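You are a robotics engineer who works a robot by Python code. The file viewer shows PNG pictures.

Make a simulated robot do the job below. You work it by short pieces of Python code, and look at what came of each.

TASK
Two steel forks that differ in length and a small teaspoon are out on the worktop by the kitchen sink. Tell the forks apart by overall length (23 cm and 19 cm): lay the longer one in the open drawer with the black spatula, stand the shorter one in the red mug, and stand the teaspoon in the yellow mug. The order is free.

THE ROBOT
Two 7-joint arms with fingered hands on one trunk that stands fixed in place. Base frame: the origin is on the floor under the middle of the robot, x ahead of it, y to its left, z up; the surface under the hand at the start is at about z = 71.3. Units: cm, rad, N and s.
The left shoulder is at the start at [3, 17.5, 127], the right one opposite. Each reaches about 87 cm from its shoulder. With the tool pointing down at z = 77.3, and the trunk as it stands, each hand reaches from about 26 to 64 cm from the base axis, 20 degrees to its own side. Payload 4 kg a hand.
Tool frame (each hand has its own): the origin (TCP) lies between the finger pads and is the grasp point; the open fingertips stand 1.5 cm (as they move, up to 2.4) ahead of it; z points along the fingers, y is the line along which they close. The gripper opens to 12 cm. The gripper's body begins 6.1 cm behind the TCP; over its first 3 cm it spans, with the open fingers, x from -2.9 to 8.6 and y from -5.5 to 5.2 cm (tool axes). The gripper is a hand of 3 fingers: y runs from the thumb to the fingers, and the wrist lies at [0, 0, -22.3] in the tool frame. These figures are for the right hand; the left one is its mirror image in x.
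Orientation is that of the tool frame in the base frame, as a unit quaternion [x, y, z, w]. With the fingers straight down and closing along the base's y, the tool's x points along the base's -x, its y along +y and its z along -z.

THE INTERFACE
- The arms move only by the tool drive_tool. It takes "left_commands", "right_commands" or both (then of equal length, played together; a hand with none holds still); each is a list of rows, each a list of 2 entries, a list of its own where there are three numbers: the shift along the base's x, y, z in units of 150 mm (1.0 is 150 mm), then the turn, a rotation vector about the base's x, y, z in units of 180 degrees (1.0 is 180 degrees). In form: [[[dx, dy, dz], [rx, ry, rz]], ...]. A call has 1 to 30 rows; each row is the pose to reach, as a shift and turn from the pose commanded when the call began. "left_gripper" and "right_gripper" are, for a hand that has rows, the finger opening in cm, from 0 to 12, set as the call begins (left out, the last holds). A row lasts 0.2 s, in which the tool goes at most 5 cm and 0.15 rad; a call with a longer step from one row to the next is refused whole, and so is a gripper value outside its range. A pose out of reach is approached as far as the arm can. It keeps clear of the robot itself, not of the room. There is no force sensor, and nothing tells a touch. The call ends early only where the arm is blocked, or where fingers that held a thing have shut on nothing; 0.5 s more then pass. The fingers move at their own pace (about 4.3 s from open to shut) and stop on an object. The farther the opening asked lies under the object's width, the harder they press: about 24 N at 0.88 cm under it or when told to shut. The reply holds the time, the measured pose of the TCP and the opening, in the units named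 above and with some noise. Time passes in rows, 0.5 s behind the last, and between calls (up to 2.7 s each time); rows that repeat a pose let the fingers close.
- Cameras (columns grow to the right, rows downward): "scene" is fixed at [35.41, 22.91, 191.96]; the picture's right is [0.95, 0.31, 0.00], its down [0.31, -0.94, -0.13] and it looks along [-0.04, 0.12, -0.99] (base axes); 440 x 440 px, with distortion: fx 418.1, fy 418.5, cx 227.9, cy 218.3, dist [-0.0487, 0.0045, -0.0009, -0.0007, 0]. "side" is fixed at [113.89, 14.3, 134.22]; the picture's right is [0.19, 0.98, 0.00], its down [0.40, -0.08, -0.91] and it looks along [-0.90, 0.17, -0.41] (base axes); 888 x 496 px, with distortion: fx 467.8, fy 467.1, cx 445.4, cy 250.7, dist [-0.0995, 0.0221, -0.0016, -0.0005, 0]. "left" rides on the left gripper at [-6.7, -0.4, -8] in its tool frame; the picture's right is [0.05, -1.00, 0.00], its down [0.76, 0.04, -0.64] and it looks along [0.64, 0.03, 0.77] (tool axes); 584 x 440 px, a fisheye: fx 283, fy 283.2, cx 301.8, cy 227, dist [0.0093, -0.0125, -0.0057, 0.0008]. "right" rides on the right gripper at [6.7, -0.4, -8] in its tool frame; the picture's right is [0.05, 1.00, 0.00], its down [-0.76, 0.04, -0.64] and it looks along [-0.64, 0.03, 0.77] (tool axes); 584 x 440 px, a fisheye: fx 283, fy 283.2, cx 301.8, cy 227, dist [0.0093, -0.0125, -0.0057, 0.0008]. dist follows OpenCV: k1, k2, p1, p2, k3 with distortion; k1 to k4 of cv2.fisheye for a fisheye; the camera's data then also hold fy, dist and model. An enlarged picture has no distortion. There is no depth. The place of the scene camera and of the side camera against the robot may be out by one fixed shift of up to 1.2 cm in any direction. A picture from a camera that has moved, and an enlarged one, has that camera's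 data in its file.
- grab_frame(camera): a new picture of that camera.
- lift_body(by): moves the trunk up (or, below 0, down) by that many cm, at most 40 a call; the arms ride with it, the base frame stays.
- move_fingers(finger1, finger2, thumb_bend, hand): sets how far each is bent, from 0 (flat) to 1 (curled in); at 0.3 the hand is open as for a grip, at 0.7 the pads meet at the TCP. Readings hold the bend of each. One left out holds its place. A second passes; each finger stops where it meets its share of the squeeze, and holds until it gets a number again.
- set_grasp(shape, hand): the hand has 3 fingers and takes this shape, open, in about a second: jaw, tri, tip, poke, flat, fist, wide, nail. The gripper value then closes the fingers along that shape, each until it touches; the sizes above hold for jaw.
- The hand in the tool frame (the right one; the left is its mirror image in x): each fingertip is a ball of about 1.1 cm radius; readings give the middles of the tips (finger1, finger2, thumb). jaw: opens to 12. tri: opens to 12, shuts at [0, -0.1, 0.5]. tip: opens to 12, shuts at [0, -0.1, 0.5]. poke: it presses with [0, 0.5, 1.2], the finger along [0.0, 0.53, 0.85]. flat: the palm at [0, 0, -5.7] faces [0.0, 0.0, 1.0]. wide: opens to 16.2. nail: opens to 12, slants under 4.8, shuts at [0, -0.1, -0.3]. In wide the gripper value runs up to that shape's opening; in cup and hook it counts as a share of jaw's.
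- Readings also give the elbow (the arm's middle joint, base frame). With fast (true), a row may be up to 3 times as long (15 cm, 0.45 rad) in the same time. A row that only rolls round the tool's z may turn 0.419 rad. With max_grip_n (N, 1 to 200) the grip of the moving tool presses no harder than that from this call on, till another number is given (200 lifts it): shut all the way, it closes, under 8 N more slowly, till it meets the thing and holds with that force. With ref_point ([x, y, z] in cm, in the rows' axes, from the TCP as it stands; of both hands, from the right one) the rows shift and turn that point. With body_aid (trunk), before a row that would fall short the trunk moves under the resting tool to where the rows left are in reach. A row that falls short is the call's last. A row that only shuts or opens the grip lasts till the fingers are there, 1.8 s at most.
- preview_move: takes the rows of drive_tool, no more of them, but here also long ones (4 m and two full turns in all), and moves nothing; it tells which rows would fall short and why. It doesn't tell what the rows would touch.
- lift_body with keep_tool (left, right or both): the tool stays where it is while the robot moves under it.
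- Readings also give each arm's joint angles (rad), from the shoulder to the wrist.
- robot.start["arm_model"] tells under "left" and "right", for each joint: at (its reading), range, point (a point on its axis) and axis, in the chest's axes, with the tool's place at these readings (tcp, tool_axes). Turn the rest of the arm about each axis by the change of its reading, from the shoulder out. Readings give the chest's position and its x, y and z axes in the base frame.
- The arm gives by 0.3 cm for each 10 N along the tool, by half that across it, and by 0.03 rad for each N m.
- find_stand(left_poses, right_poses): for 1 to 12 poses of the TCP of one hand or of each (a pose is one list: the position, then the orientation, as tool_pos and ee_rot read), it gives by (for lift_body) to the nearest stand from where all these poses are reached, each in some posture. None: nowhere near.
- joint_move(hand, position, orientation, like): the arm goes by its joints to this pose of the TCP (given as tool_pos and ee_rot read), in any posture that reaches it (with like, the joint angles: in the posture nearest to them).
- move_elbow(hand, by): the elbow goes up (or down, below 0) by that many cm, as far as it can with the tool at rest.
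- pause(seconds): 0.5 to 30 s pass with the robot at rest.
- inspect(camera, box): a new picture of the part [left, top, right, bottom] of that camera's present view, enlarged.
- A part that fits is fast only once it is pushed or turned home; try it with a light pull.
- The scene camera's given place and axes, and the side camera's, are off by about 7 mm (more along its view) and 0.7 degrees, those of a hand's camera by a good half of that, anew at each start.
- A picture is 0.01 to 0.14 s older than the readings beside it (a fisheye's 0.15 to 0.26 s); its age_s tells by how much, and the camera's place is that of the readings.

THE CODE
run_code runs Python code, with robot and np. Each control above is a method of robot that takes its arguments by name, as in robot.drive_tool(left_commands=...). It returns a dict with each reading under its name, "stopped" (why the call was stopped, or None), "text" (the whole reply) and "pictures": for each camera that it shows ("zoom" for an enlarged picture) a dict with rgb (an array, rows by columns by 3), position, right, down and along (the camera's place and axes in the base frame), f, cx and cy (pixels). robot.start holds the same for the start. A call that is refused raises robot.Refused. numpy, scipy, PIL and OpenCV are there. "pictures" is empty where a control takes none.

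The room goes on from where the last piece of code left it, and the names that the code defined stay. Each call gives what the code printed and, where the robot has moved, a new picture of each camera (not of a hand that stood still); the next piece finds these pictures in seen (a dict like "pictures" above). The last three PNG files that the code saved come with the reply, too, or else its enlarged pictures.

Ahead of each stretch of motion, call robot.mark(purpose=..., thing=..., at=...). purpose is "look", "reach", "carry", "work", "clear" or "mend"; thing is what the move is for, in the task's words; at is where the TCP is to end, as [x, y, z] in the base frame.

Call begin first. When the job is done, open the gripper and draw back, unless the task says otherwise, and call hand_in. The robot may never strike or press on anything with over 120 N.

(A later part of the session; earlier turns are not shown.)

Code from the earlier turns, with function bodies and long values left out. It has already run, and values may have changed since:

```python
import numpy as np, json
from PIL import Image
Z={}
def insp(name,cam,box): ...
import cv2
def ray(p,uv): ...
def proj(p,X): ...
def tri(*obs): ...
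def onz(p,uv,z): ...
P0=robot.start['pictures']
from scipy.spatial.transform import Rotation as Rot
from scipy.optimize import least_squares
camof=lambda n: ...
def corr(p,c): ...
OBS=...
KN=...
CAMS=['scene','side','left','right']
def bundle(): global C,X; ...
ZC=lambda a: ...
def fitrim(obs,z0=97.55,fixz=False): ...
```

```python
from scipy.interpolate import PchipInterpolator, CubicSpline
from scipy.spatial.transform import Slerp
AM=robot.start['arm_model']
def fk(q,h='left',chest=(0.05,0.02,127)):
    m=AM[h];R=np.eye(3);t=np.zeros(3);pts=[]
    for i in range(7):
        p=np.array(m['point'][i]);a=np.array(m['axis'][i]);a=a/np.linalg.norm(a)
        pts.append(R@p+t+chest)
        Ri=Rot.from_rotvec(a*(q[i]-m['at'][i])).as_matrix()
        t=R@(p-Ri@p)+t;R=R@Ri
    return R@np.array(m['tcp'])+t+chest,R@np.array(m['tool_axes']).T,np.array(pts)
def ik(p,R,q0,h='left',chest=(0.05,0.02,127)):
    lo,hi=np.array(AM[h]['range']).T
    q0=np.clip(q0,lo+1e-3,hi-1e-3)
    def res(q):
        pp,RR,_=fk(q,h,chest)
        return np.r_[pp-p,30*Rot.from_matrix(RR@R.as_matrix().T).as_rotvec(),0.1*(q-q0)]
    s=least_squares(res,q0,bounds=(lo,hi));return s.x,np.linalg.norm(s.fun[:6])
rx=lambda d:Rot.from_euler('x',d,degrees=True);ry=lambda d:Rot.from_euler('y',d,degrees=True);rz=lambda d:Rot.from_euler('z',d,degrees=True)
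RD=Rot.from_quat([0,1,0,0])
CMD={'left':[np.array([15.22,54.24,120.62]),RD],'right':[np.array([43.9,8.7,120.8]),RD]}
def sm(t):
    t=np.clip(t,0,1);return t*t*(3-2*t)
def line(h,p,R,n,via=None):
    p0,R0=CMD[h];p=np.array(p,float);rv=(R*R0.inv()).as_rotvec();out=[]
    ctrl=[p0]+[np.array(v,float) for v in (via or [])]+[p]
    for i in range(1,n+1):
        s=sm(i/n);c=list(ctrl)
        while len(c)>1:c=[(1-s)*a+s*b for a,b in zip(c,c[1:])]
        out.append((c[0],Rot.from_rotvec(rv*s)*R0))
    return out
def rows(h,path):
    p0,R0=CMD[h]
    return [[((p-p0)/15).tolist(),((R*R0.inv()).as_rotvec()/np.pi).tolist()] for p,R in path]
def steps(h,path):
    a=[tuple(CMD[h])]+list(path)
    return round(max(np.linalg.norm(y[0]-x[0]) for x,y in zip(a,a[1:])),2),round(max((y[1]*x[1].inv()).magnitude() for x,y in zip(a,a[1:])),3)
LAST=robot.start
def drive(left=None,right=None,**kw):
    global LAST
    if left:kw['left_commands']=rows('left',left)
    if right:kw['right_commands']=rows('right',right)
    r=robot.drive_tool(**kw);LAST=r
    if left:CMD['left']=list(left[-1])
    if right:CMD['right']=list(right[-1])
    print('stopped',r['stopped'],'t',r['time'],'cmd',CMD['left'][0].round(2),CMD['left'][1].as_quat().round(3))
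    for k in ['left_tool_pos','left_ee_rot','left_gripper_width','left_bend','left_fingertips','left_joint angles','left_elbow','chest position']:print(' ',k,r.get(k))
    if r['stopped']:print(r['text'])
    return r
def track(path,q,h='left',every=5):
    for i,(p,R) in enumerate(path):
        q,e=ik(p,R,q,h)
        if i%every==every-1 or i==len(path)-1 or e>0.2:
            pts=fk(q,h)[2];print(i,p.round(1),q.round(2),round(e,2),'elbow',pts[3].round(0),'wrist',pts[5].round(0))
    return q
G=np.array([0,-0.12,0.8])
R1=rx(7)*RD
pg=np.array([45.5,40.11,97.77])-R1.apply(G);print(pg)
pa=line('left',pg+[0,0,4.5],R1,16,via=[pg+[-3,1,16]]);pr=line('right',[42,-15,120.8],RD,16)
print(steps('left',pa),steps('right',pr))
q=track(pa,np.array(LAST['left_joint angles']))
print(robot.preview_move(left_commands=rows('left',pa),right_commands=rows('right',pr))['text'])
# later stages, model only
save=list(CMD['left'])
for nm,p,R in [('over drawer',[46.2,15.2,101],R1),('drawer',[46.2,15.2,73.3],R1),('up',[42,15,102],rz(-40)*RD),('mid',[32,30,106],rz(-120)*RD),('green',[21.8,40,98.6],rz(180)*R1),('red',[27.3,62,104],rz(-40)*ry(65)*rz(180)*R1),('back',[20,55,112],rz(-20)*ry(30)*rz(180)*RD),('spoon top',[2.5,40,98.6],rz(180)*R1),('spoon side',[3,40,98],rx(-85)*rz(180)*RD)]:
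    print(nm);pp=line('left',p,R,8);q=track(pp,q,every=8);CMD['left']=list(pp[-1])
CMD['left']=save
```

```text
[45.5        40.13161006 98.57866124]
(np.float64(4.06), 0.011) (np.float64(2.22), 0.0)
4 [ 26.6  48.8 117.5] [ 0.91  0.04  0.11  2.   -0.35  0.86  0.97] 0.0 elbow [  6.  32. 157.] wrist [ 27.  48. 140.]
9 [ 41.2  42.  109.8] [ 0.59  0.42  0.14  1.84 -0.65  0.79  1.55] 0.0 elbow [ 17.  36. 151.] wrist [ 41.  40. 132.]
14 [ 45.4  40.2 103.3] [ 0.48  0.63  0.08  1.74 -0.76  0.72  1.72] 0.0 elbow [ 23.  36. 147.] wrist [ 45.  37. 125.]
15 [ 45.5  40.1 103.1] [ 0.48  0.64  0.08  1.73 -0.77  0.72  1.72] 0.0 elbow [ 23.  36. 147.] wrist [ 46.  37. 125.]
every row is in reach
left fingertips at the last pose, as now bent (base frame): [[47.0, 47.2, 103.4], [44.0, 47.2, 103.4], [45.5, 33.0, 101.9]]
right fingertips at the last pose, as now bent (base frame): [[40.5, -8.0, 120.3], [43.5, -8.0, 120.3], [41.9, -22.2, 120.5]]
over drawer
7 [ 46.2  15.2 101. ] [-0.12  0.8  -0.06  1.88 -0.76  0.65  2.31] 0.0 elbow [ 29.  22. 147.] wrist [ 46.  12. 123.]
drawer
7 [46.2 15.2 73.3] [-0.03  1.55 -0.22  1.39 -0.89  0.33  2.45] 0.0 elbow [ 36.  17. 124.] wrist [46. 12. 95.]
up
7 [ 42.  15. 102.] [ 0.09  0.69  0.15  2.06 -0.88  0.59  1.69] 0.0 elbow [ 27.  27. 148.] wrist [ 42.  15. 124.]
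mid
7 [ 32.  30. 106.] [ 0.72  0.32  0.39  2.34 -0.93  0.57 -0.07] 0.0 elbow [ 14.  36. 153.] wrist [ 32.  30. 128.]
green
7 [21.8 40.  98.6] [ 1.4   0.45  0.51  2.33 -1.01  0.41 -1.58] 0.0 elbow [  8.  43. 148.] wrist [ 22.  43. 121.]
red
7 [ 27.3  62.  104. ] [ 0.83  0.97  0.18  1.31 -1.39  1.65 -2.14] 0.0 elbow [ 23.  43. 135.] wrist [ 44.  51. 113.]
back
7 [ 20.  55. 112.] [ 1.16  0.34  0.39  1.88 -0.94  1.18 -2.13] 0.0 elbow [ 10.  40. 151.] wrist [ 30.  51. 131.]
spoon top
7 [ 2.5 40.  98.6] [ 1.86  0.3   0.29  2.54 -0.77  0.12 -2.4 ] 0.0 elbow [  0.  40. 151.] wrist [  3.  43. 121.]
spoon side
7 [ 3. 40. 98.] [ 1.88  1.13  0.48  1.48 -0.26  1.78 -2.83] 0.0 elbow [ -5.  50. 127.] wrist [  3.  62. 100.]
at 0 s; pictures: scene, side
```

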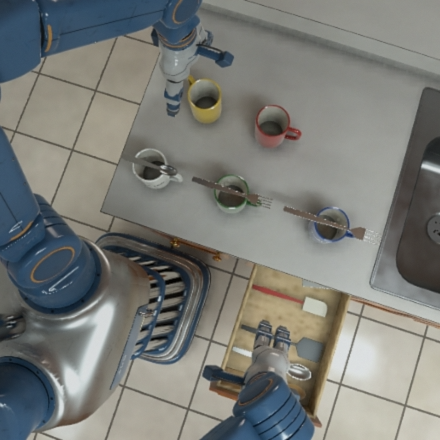

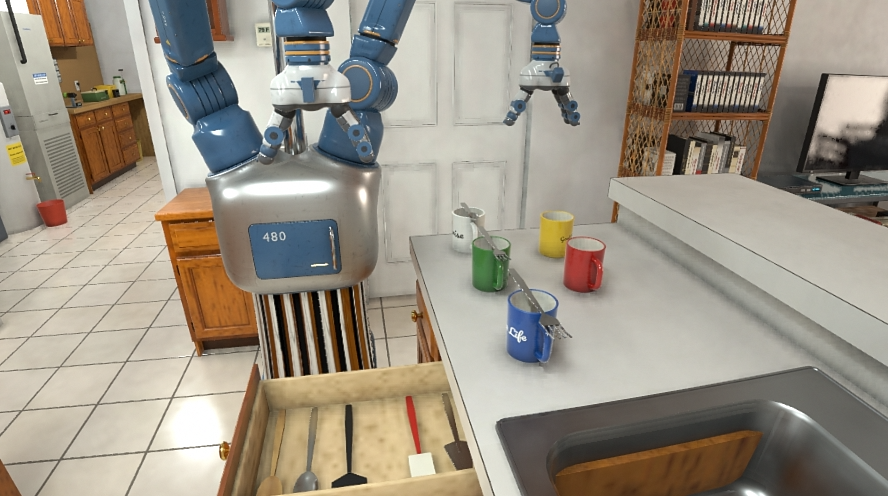

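```python
robot.mark(purpose='reach',thing='the longer fork',at=pg.round(1).tolist())
r=drive(left=pa,right=pr,left_gripper=3.0)
insp('l4','left',[190,110,410,330]);insp('d7','side',[460,200,580,320])
```

```text
stopped None t 3.7 cmd [ 45.5   40.13 103.08] [0.    0.998 0.061 0.   ]
  left_tool_pos [45.5, 40.24, 103.1]
  left_ee_rot [0.001, 0.998, 0.058, 0.001]
  left_gripper_width 2.94
  left_bend [0.6, 0.6, 0.6]
  left_fingertips [[-1.48, 2.5, 0.49], [1.52, 2.61, 0.56], [-0.01, -2.61, 0.27]]
  left_joint angles [0.506, 0.639, 0.105, 1.731, -0.778, 0.724, 1.723]
  left_elbow [23.13, 35.89, 146.17]
  chest position [0.06, 0.01, 127.02]
l4 {'position': array([ 52.27,  38.68, 110.92]), 'right': array([-0.0566, -0.9915, -0.1173]), 'down': array([-0.7659, -0.0322,  0.6422]), 'along': array([-0.6404,  0.1262, -0.7575]), 'f': 669.9, 'cx': 297.1, 'cy': 312.4, 'age_s': 0.211, 'rgb': (584, 584, 3)}
d7 {'position': array([113.89,  14.3 , 134.22]), 'right': array([0.1879, 0.9822, 0.    ]), 'down': array([ 0.3978, -0.0761, -0.9143]), 'along': array([-0.898 ,  0.1718, -0.4051]), 'f': 1918.1, 'cx': 134.8, 'cy': 209.9, 'age_s': 0.049, 'rgb': (498, 888, 3)}
at 4 s; pictures: scene, right, left, side, l4.png, d7.png
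```

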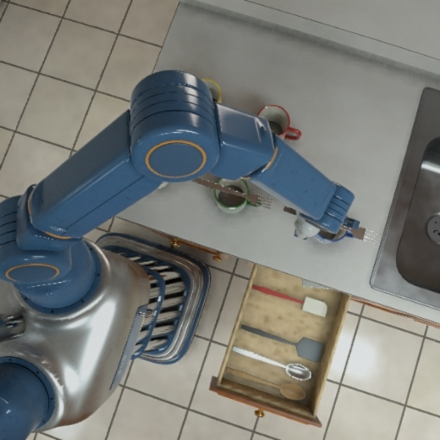

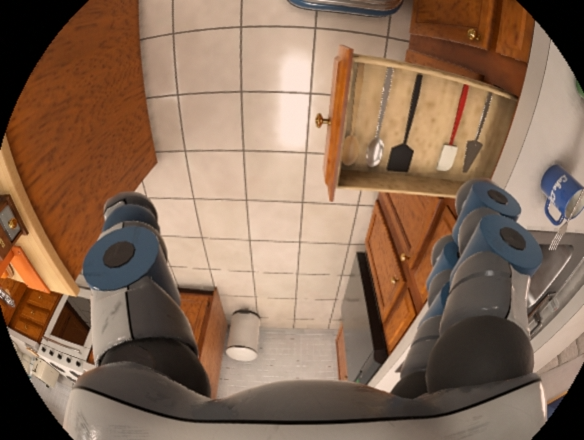

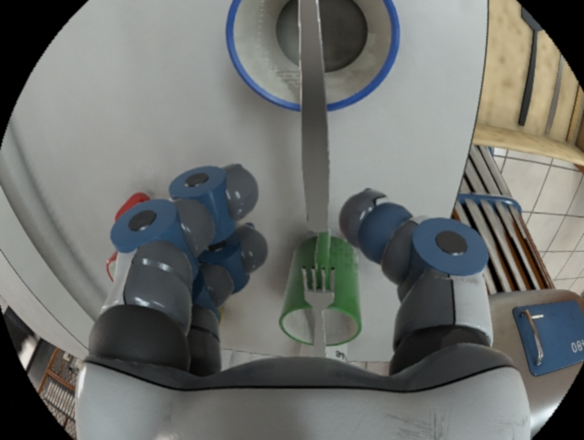

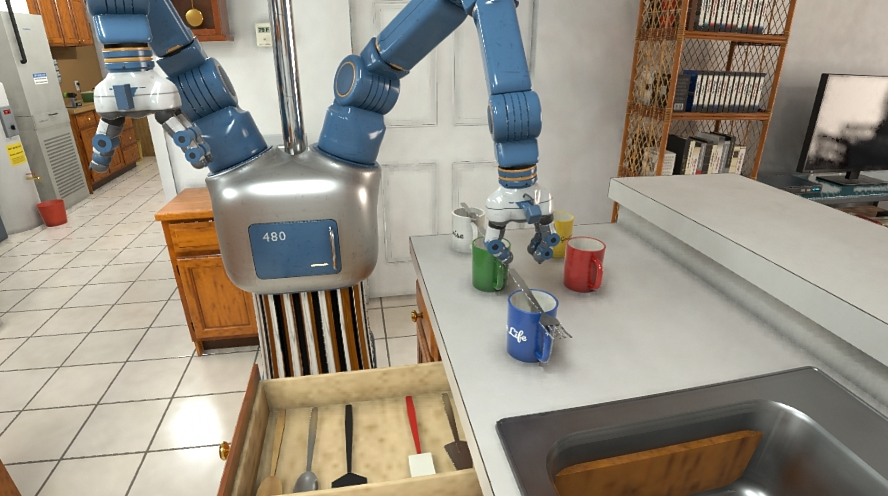

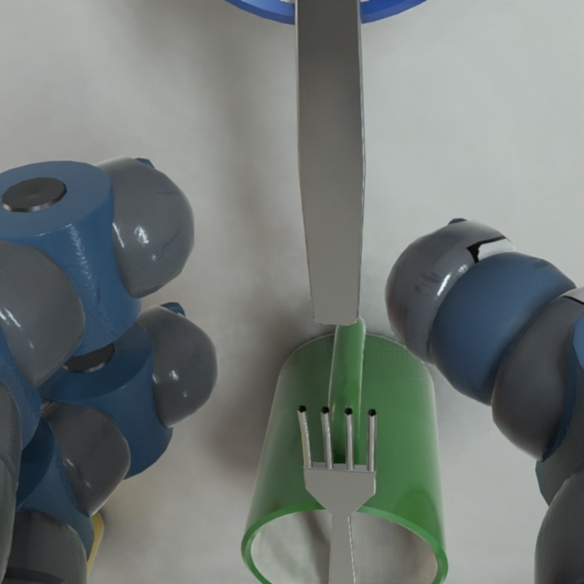

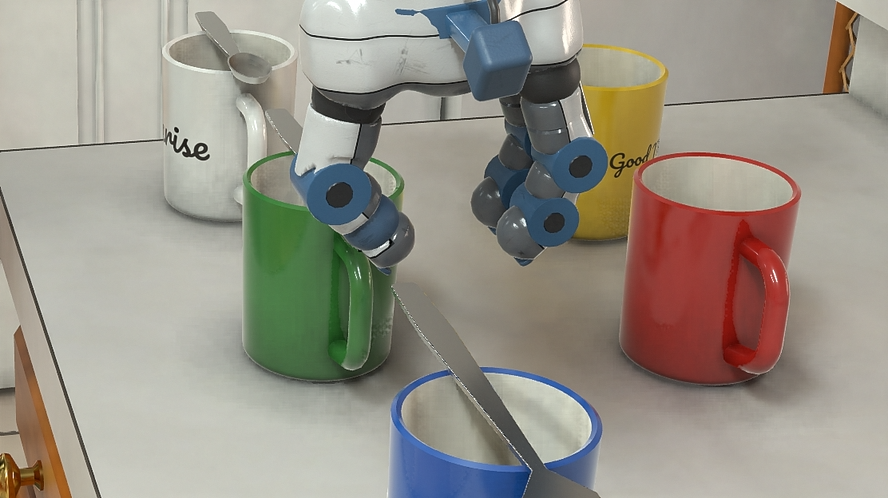

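```python
def tipsW(r=None):
    r=r or LAST
    return np.array(r['left_tool_pos'])+Rot.from_quat(r['left_ee_rot']).apply(np.array(r['left_fingertips']))
def overlay(a,pts=(),balls=(),circles=(),s=1.5):
    p=ZC(a);im=cv2.resize(Z[a]['rgb'].copy(),None,fx=s,fy=s,interpolation=cv2.INTER_CUBIC)
    P=lambda X:tuple(int(round(v)) for v in (proj(p,X)+0.5)*s-0.5)
    for Xp in pts:cv2.circle(im,P(Xp),2,(255,0,0),-1)
    for b in balls:
        d=b-p['position'];d/=np.linalg.norm(d);u=np.cross(d,[0.3,0.2,1]);u/=np.linalg.norm(u);v=np.cross(d,u)
        for t in np.linspace(0,6.283,40):cv2.circle(im,P(b+1.1*(u*np.cos(t)+v*np.sin(t))),1,(255,255,0),-1)
    for c in circles:
        for t in np.linspace(0,6.283,80):cv2.circle(im,P([c[0]+c[3]*np.cos(t),c[1]+c[3]*np.sin(t),c[2]]),1,(255,0,255),-1)
    Image.fromarray(im).save(a+'_o.png')
MUG={'white':(8.41,40.04,97.65,4.02),'green':(28.36,40.09,97.65,4.02),'blue':(52.44,40.13,97.65,4.02),'red':(32.32,59.16,97.65,4.02),'yellow':(14.93,60.28,97.65,4.02)}
insp('l5','left',[210,0,410,130])
overlay('l4',X.values(),tipsW(),MUG.values());overlay('d7',X.values(),tipsW(),MUG.values());overlay('l5',[],[],[MUG['blue']])
print([onz(ZC('l4'),uv,97.87) for uv in [(315,323),(357,323),(299,170),(366,170),(295,10),(361,10)]])
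```

```text
l5 {'position': array([ 52.27,  38.68, 110.92]), 'right': array([-0.0566, -0.9915, -0.1173]), 'down': array([-0.7659, -0.0322,  0.6422]), 'along': array([-0.6404,  0.1262, -0.7575]), 'f': 599.7, 'cx': 264.6, 'cy': 733.2, 'age_s': 0.211, 'rgb': (584, 584, 3)}
[array([40.87, 40.64, 97.87]), array([40.92, 39.53, 97.87]), array([45.37, 40.82, 97.87]), array([45.38, 39.34, 97.87]), array([48.74, 40.71, 97.87]), array([48.71, 39.46, 97.87])]
at 4 s; pictures: l4_o.png, d7_o.png, l5_o.png
```

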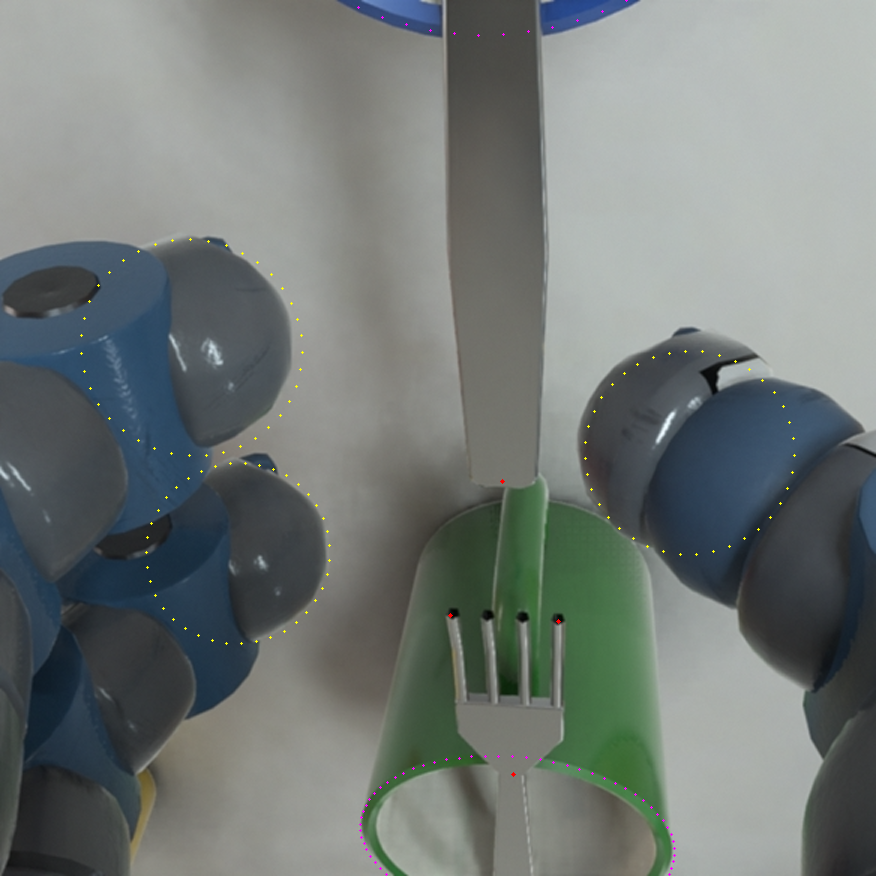

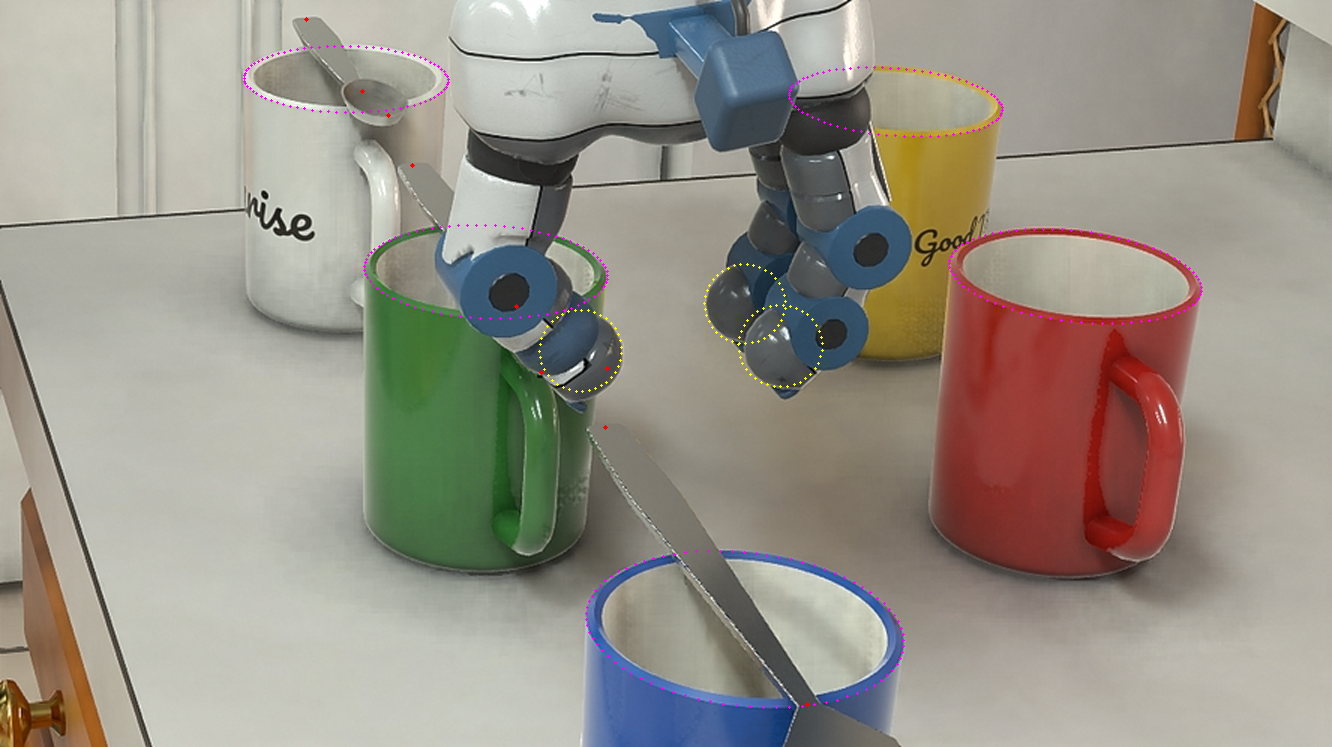

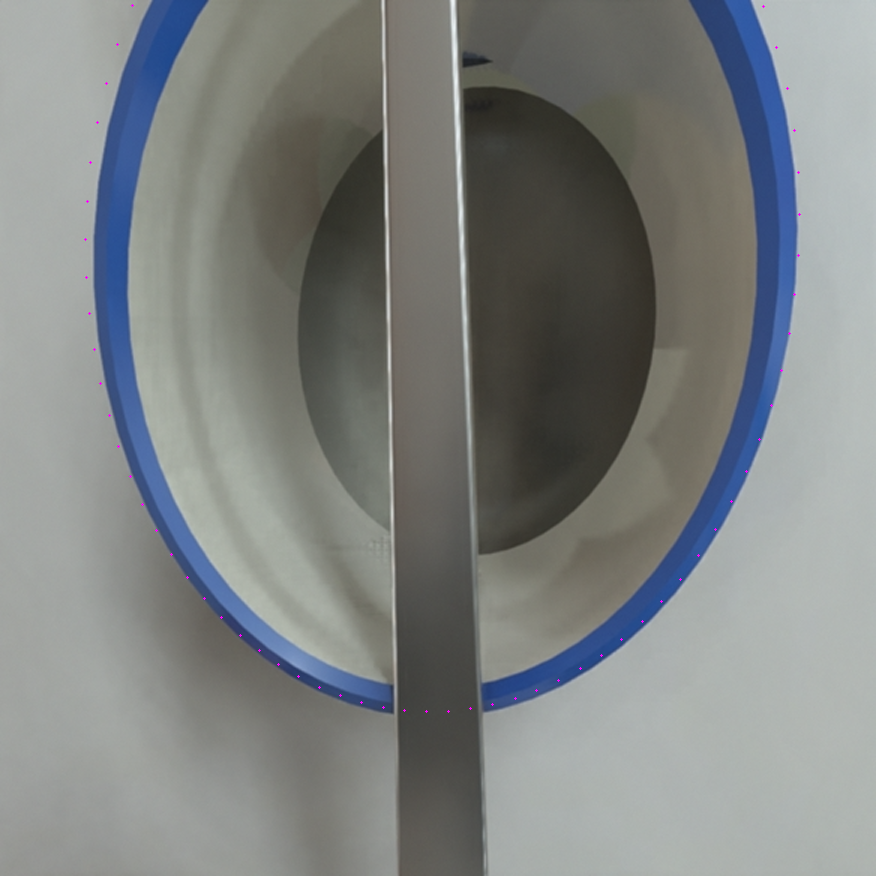

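```python
G=np.array([0,0,0.42]);R1=rx(4)*RD
pg=np.array([45.6,40.06,97.72])-R1.apply(G)
robot.mark(purpose='reach',thing='the longer fork',at=pg.round(1).tolist())
r=drive(left=line('left',pg,R1,5))
r=drive(left=[tuple(CMD['left'])],left_gripper=0,max_grip_n=12)
print(tipsW().round(2))
insp('l6','left',[190,110,410,330]);insp('d8','side',[475,235,595,355])
```

```text
stopped None t 5.2 cmd [45.6  40.03 98.14] [0.    0.999 0.035 0.   ]
  left_tool_pos [45.72, 39.92, 98.15]
  left_ee_rot [0.0, 0.999, 0.035, -0.001]
  left_gripper_width 2.94
  left_bend [0.6, 0.6, 0.6]
  left_fingertips [[-1.48, 2.5, 0.49], [1.52, 2.61, 0.56], [-0.01, -2.61, 0.27]]
  left_joint angles [0.538, 0.747, 0.089, 1.693, -0.77, 0.648, 1.703]
  left_elbow [25.05, 36.75, 143.29]
  chest position [0.07, 0.03, 127.02]
stopped None t 6.9 cmd [45.6  40.03 98.14] [0.    0.999 0.035 0.   ]
  left_tool_pos [45.76, 39.95, 98.13]
  left_ee_rot [0.0, 0.999, 0.035, -0.001]
  left_gripper_width 0.34
  left_bend [0.74, 0.74, 0.78]
  left_fingertips [[-1.54, 0.83, 0.43], [1.51, 0.97, 0.6], [0.0, -0.98, 0.08]]
  left_joint angles [0.539, 0.749, 0.089, 1.691, -0.77, 0.648, 1.703]
  left_elbow [25.05, 36.75, 143.29]
  chest position [0.08, 0.03, 127.02]
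[[47.3  40.81 97.76]
 [44.25 40.96 97.6 ]
 [45.76 38.98 97.98]]
l6 {'position': array([ 52.36,  38.85, 106.02]), 'right': array([-0.0554, -0.9959, -0.0721]), 'down': array([-0.7637, -0.0042,  0.6457]), 'along': array([-0.6433,  0.0909, -0.7602]), 'f': 669.9, 'cx': 297.1, 'cy': 312.4, 'age_s': 0.213, 'rgb': (584, 584, 3)}
d8 {'position': array([113.89,  14.3 , 134.22]), 'right': array([0.1879, 0.9822, 0.    ]), 'down': array([ 0.3978, -0.0761, -0.9143]), 'along': array([-0.898 ,  0.1718, -0.4051]), 'f': 1909.8, 'cx': 72.9, 'cy': 64.3, 'age_s': 0.051, 'rgb': (498, 888, 3)}
at 7 s; pictures: scene, left, side, l6.png, d8.png
```

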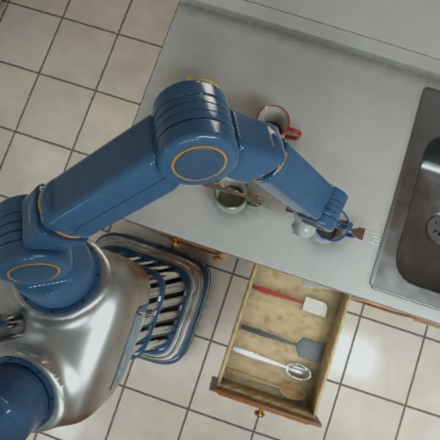

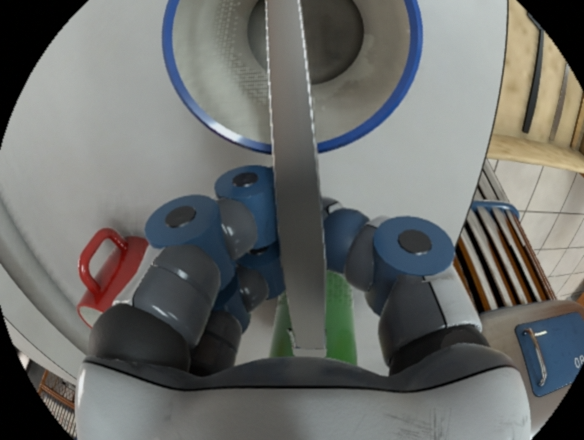

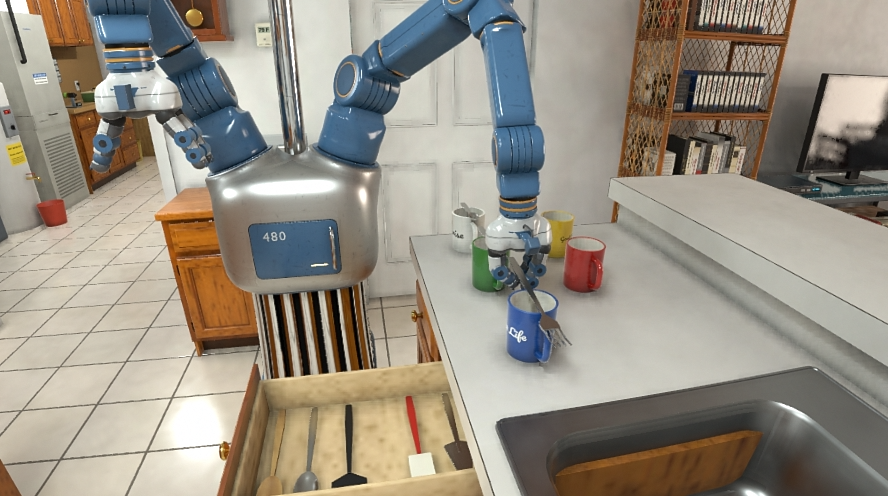

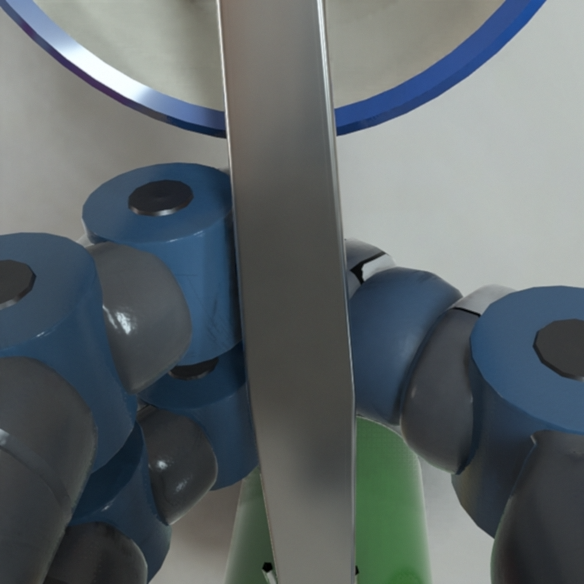

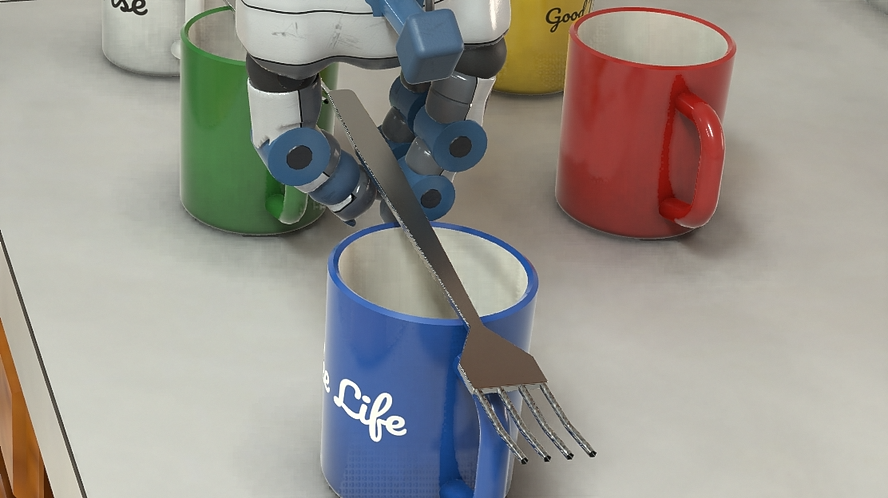

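```python
robot.mark(purpose='mend',thing='the longer fork',at=pg.round(1).tolist())
r=drive(left=[tuple(CMD['left'])],left_gripper=2.5)
print(tipsW().round(2))
insp('l7','left',[190,110,410,330]);insp('d9','side',[475,235,595,355])
```

```text
stopped None t 8.1 cmd [45.6  40.03 98.14] [0.    0.999 0.035 0.   ]
  left_tool_pos [45.76, 39.95, 98.14]
  left_ee_rot [0.0, 0.999, 0.035, -0.001]
  left_gripper_width 2.36
  left_bend [0.62, 0.62, 0.62]
  left_fingertips [[-1.42, 2.36, 0.52], [1.49, 2.31, 0.51], [-0.03, -2.36, 0.37]]
  left_joint angles [0.539, 0.749, 0.089, 1.691, -0.77, 0.648, 1.703]
  left_elbow [25.05, 36.75, 143.29]
  chest position [0.08, 0.03, 127.02]
[[47.18 42.34 97.78]
 [44.27 42.29 97.8 ]
 [45.79 37.62 97.61]]
l7 {'position': array([ 52.36,  38.85, 106.04]), 'right': array([-0.0554, -0.9959, -0.0721]), 'down': array([-0.7637, -0.0042,  0.6456]), 'along': array([-0.6432,  0.0909, -0.7603]), 'f': 669.9, 'cx': 297.1, 'cy': 312.4, 'age_s': 0.2, 'rgb': (584, 584, 3)}
d9 {'position': array([113.89,  14.3 , 134.22]), 'right': array([0.1879, 0.9822, 0.    ]), 'down': array([ 0.3978, -0.0761, -0.9143]), 'along': array([-0.898 ,  0.1718, -0.4051]), 'f': 1909.8, 'cx': 72.9, 'cy': 64.3, 'age_s': 0.038, 'rgb': (498, 888, 3)}
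at 8 s; pictures: scene, left, side, l7.png, d9.png
```

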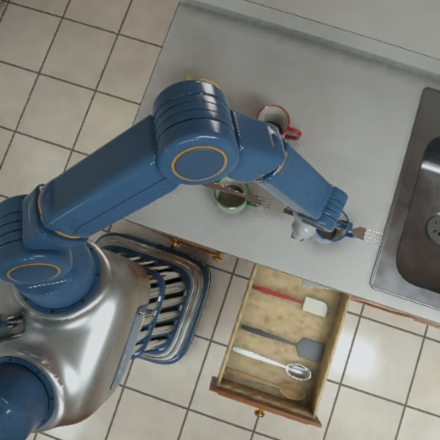

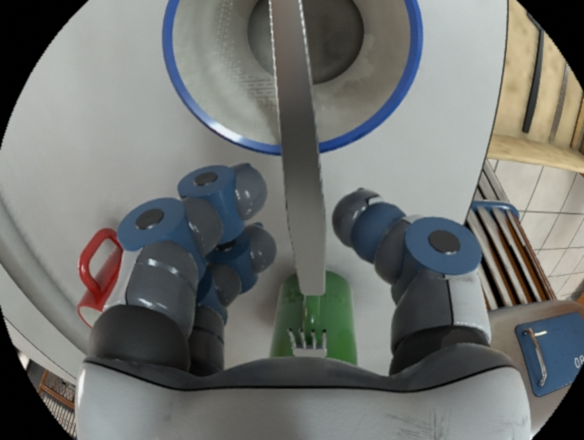

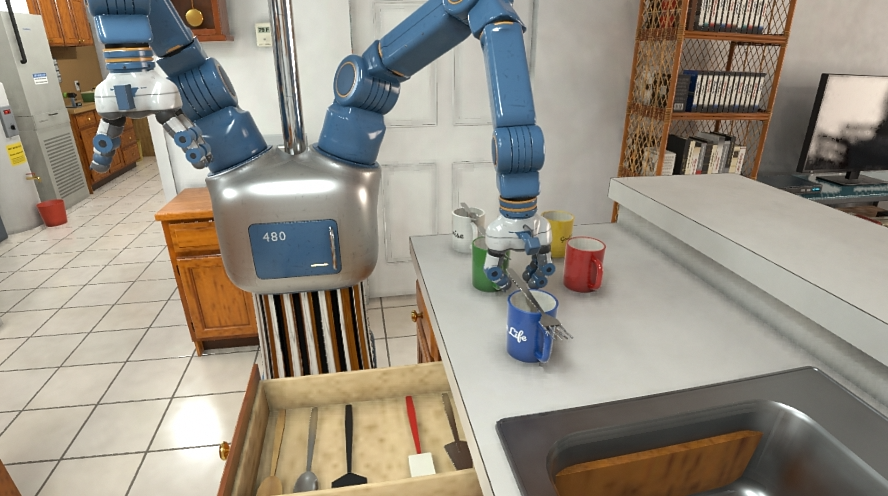

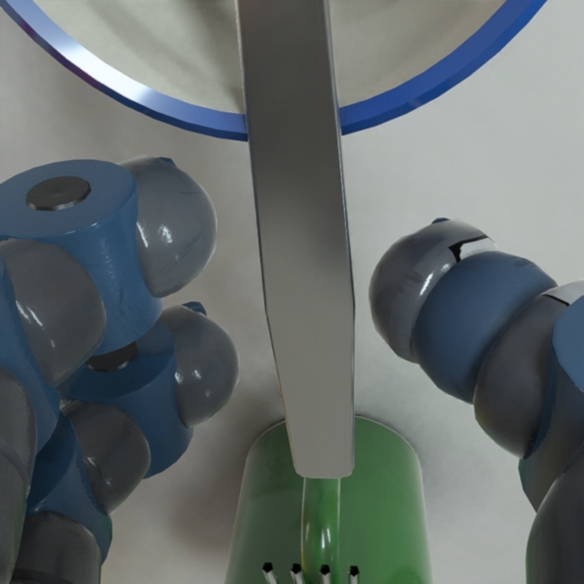

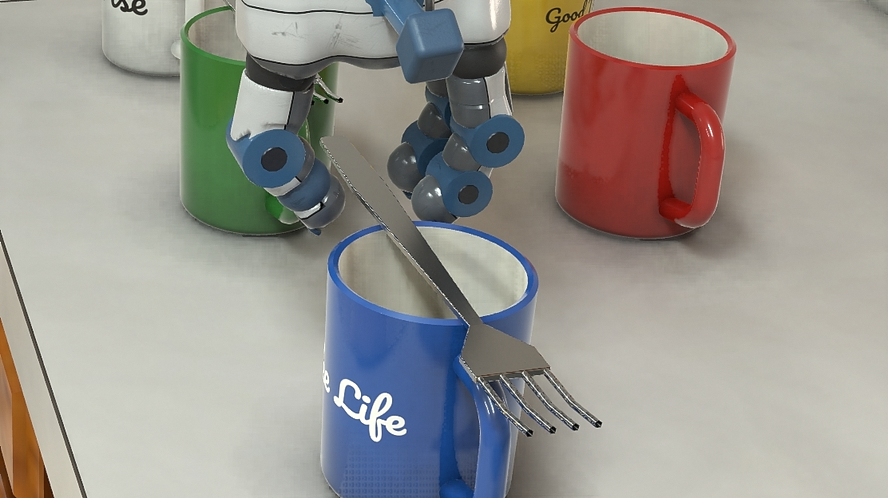

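```python
print('end',tri((ZC('l7'),(324,477)),(ZC('d9'),(333,138))))
print([onz(ZC('l7'),uv,97.85) for uv in [(295,474),(353,474),(267,310),(355,310),(247,120),(339,120)]])
robot.mark(purpose='mend',thing='the longer fork',at=[45.6,40.0,98.2])
r=robot.set_grasp(shape='nail',hand='left');print(r['left_gripper_width'],r['left_fingertips'])
R1=rz(1)*rx(1)*RD
r=drive(left=line('left',[45.5,40.0,98.25],R1,16),left_gripper=2.5)
print(tipsW().round(2))
insp('l8','left',[220,140,380,300]);insp('d10','side',[480,235,560,305])
```

```text
end (array([41.09, 39.76, 97.96]), [0.01, 0.01])
[array([41.01, 40.37, 97.85]), array([41.06, 39.16, 97.85]), array([45.48, 40.57, 97.85]), array([45.48, 39.12, 97.85]), array([48.8 , 40.56, 97.85]), array([48.78, 39.33, 97.85])]
11.98 [[-1.56, 6.69, 0.59], [1.55, 6.81, 0.63], [-0.05, -6.83, 0.5]]
stopped None t 14.6 cmd [45.5  40.   98.25] [-0.009  1.     0.009 -0.   ]
  left_tool_pos [45.48, 40.09, 98.15]
  left_ee_rot [-0.008, 1.0, 0.008, -0.002]
  left_gripper_width 2.48
  left_bend [0.72, 0.73, 0.55]
  left_fingertips [[-1.54, 2.38, -0.26], [1.51, 2.26, -0.4], [0.0, -2.58, -0.52]]
  left_joint angles [0.593, 0.749, 0.136, 1.67, -0.705, 0.67, 1.635]
  left_elbow [24.13, 37.84, 142.74]
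  chest position [0.07, 0.04, 127.02]
[[46.98 42.49 98.44]
 [43.94 42.32 98.59]
 [45.52 37.5  98.63]]
l8 {'position': array([ 52.15,  39.4 , 106.21]), 'right': array([-0.036 , -0.9992, -0.0163]), 'down': array([-0.7636,  0.0171,  0.6454]), 'along': array([-0.6446,  0.0357, -0.7637]), 'f': 973.3, 'cx': 298.9, 'cy': 318.6, 'age_s': 0.218, 'rgb': (584, 584, 3)}
d10 {'position': array([113.89,  14.3 , 134.22]), 'right': array([0.1879, 0.9822, 0.    ]), 'down': array([ 0.3978, -0.0761, -0.9143]), 'along': array([-0.898 ,  0.1718, -0.4051]), 'f': 3298.7, 'cx': -85.5, 'cy': 111.3, 'age_s': 0.056, 'rgb': (498, 888, 3)}
at 15 s; pictures: scene, left, side, l8.png, d10.png
```

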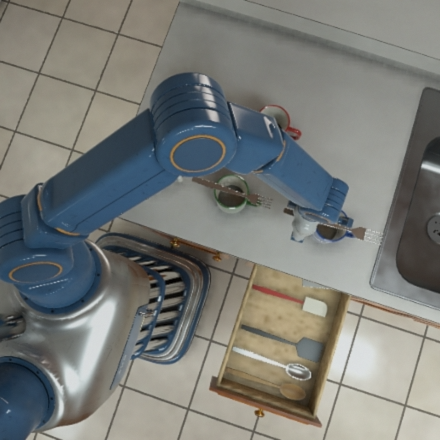

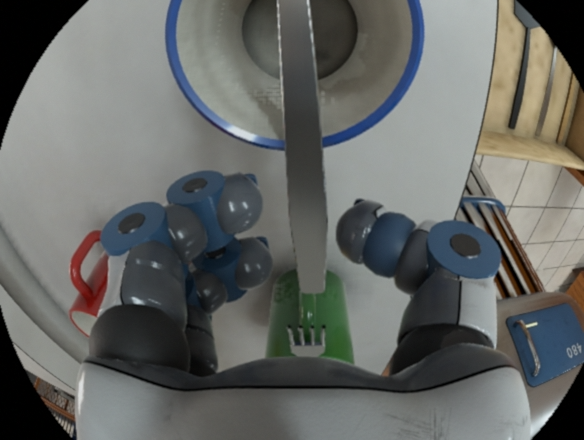

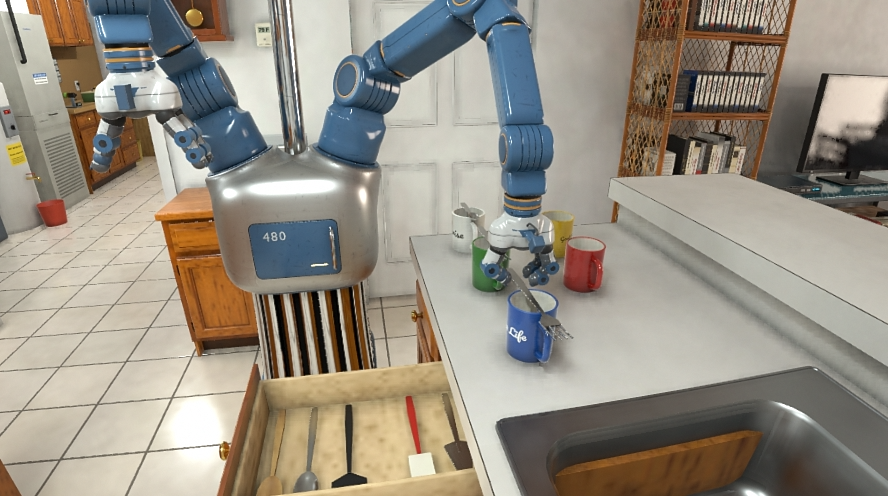

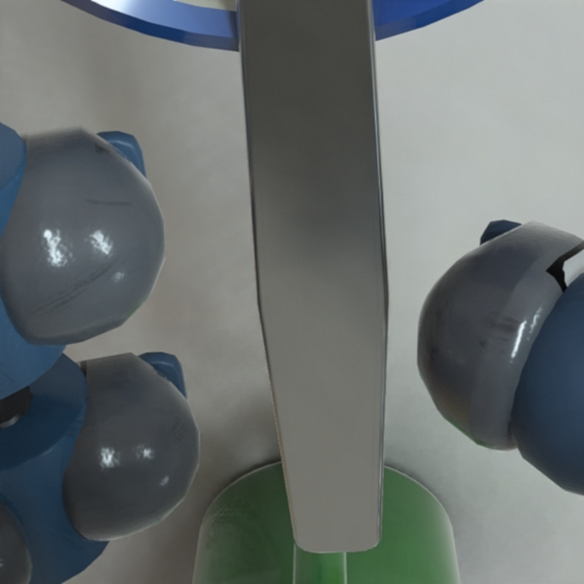

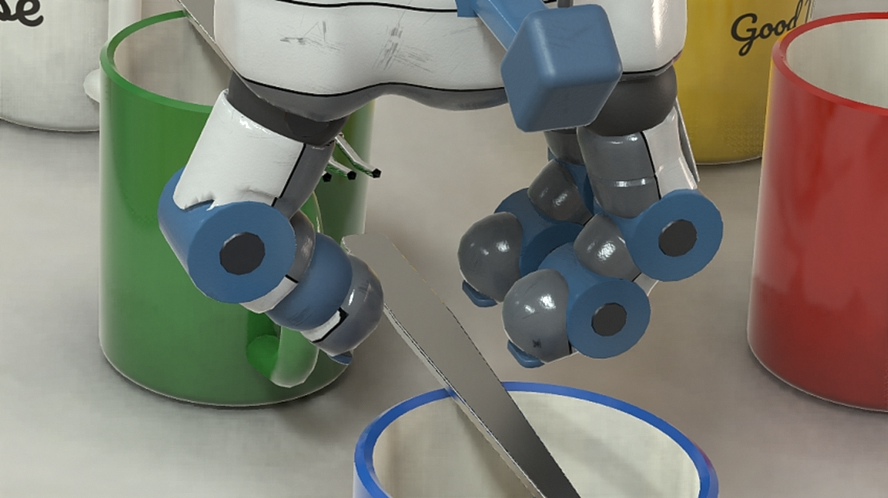

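```python
insp('l9','left',[215,160,295,240]);insp('l10','left',[325,185,405,265]);insp('d11','side',[495,262,545,292])
print(tri((ZC('l8'),(131,133)),(ZC('d10'),(528,362))))
print(tri((ZC('l8'),(174,355)),(ZC('d10'),(482,301))))
print(tri((ZC('l8'),(493,223)),(ZC('d10'),(348,360))))
print('end',tri((ZC('l8'),(338,552)),(ZC('d10'),(364,235))))
print('ball1',tri((ZC('l8'),(58,236)),(ZC('d10'),(548,315))))
print('ball2',tri((ZC('l8'),(110,446)),(ZC('d10'),(502,256))))
print('ballT',tri((ZC('l8'),(532,336)),(ZC('d10'),(335,304))))
print([onz(ZC('l8'),uv,97.9) for uv in [(296,548),(380,548),(260,305),(387,305),(241,40),(374,40)]])
```

```text
l9 {'position': array([ 52.15,  39.4 , 106.21]), 'right': array([-0.036 , -0.9992, -0.0163]), 'down': array([-0.7636,  0.0171,  0.6454]), 'along': array([-0.6446,  0.0357, -0.7637]), 'f': 1957.4, 'cx': 631.2, 'cy': 488.9, 'age_s': 0.218, 'rgb': (584, 584, 3)}
l10 {'position': array([ 52.15,  39.4 , 106.21]), 'right': array([-0.036 , -0.9992, -0.0163]), 'down': array([-0.7636,  0.0171,  0.6454]), 'along': array([-0.6446,  0.0357, -0.7637]), 'f': 1933.2, 'cx': -158.8, 'cy': 306.2, 'age_s': 0.218, 'rgb': (584, 584, 3)}
d11 {'position': array([113.89,  14.3 , 134.22]), 'right': array([0.1879, 0.9822, 0.    ]), 'down': array([ 0.3978, -0.0761, -0.9143]), 'along': array([-0.898 ,  0.1718, -0.4051]), 'f': 6698.9, 'cx': -629.4, 'cy': -130.4, 'age_s': 0.056, 'rgb': (498, 888, 3)}
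(array([47.4 , 41.77, 97.51]), [0.07, 0.07])
(array([44.5 , 41.64, 97.73]), [0.08, 0.08])
(array([45.96, 37.82, 97.21]), [0.03, 0.03])
end (array([41.24, 39.66, 98.2 ]), [0.07, 0.07])
ball1 (array([46.69, 42.5 , 98.33]), [0.06, 0.06])
ball2 (array([43.73, 42.4 , 98.51]), [0.05, 0.05])
ballT (array([45.45, 37.56, 98.53]), [0.07, 0.07])
[array([40.82, 40.23, 97.9 ]), array([40.81, 39.03, 97.9 ]), array([45.35, 40.47, 97.9 ]), array([45.32, 39.03, 97.9 ]), array([48.53, 40.45, 97.9 ]), array([48.5 , 39.22, 97.9 ])]
at 15 s; pictures: l9.png, l10.png, d11.png
```

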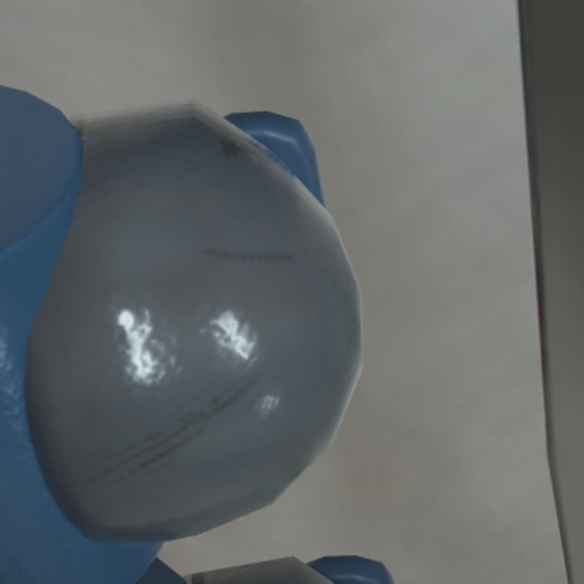

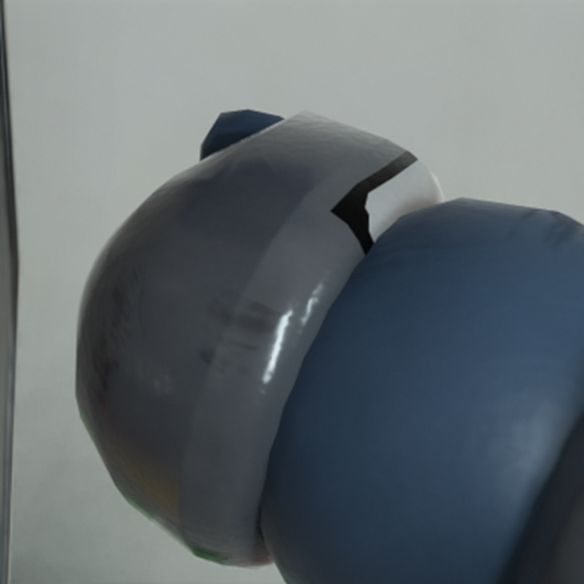

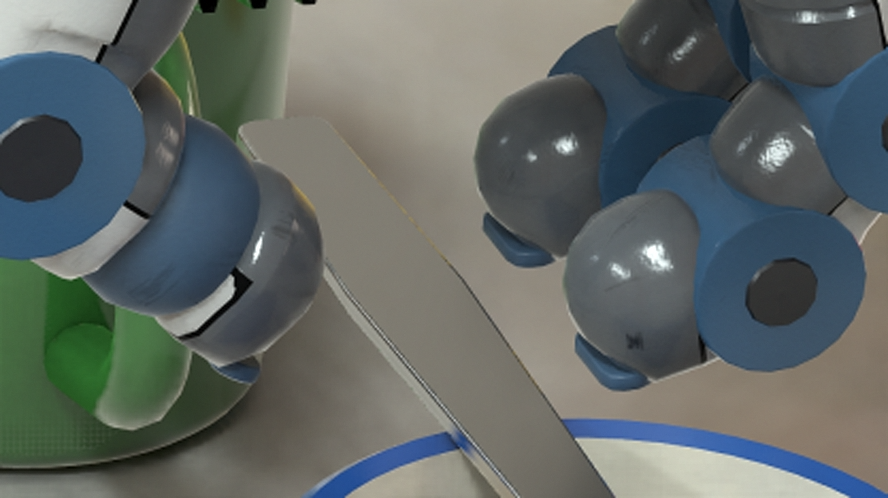

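```python
print('ball1',tri((ZC('l9'),(142,322)),(ZC('d11'),(657,285))))
print('ball2',tri((ZC('l8'),(110,446)),(ZC('d11'),(564,163))))
print('ballT',tri((ZC('l10'),(305,339)),(ZC('d11'),(226,258))))
print('shoulder+y',tri((ZC('l9'),(551,460)),(ZC('d11'),(468,284))))
print('end',tri((ZC('l8'),(338,552)),(ZC('d11'),(283,119))))
print('nail1',tri((ZC('l9'),(299,121)),(ZC('d11'),(607,378))))
print('nailT',tri((ZC('l10'),(220,114)),(ZC('d11'),(258,374))))
print('rim cross +y',tri((ZC('l8'),(241,50)),(ZC('d11'),(565,420))))
insp('r4','right',[490,90,584,200])
insp('l11','left',[150,0,440,170])
print(fitrim([('l8',[(62,0),(150,33),(238,50),(378,40),(440,21),(484,0)])],fixz=True))
overlay('d11',[],tipsW(),[],s=1.3)
```

```text
ball1 (array([46.66, 42.52, 98.3 ]), [0.05, 0.05])
ball2 (array([43.75, 42.4 , 98.53]), [0.06, 0.06])
ballT (array([45.5 , 37.56, 98.59]), [0.06, 0.06])
shoulder+y (array([45.49, 40.56, 97.95]), [0.11, 0.11])
end (array([41.25, 39.66, 98.22]), [0.06, 0.06])
nail1 (array([47.35, 41.72, 97.49]), [0.04, 0.04])
nailT (array([46.02, 37.88, 97.25]), [0.04, 0.04])
rim cross +y (array([48.41, 40.65, 97.64]), [0.19, 0.19])
r4 {'position': array([ 35.39, -15.33, 128.45]), 'right': array([-5.310e-02,  9.986e-01,  9.000e-04]), 'down': array([0.7659, 0.0401, 0.6417]), 'along': array([ 0.6408,  0.0348, -0.7669]), 'f': 287.4, 'cx': -32.6, 'cy': 616.3, 'age_s': 0.21, 'rgb': (584, 584, 3)}
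l11 {'position': array([ 52.15,  39.4 , 106.21]), 'right': array([-0.036 , -0.9992, -0.0163]), 'down': array([-0.7636,  0.0171,  0.6454]), 'along': array([-0.6446,  0.0357, -0.7637]), 'f': 381.6, 'cx': 310.0, 'cy': 562.6, 'age_s': 0.218, 'rgb': (584, 584, 3)}
(array([52.33, 40.04,  4.08, 97.55]), np.float64(0.01))
at 15 s; pictures: r4.png, l11.png, d11_o.png
```

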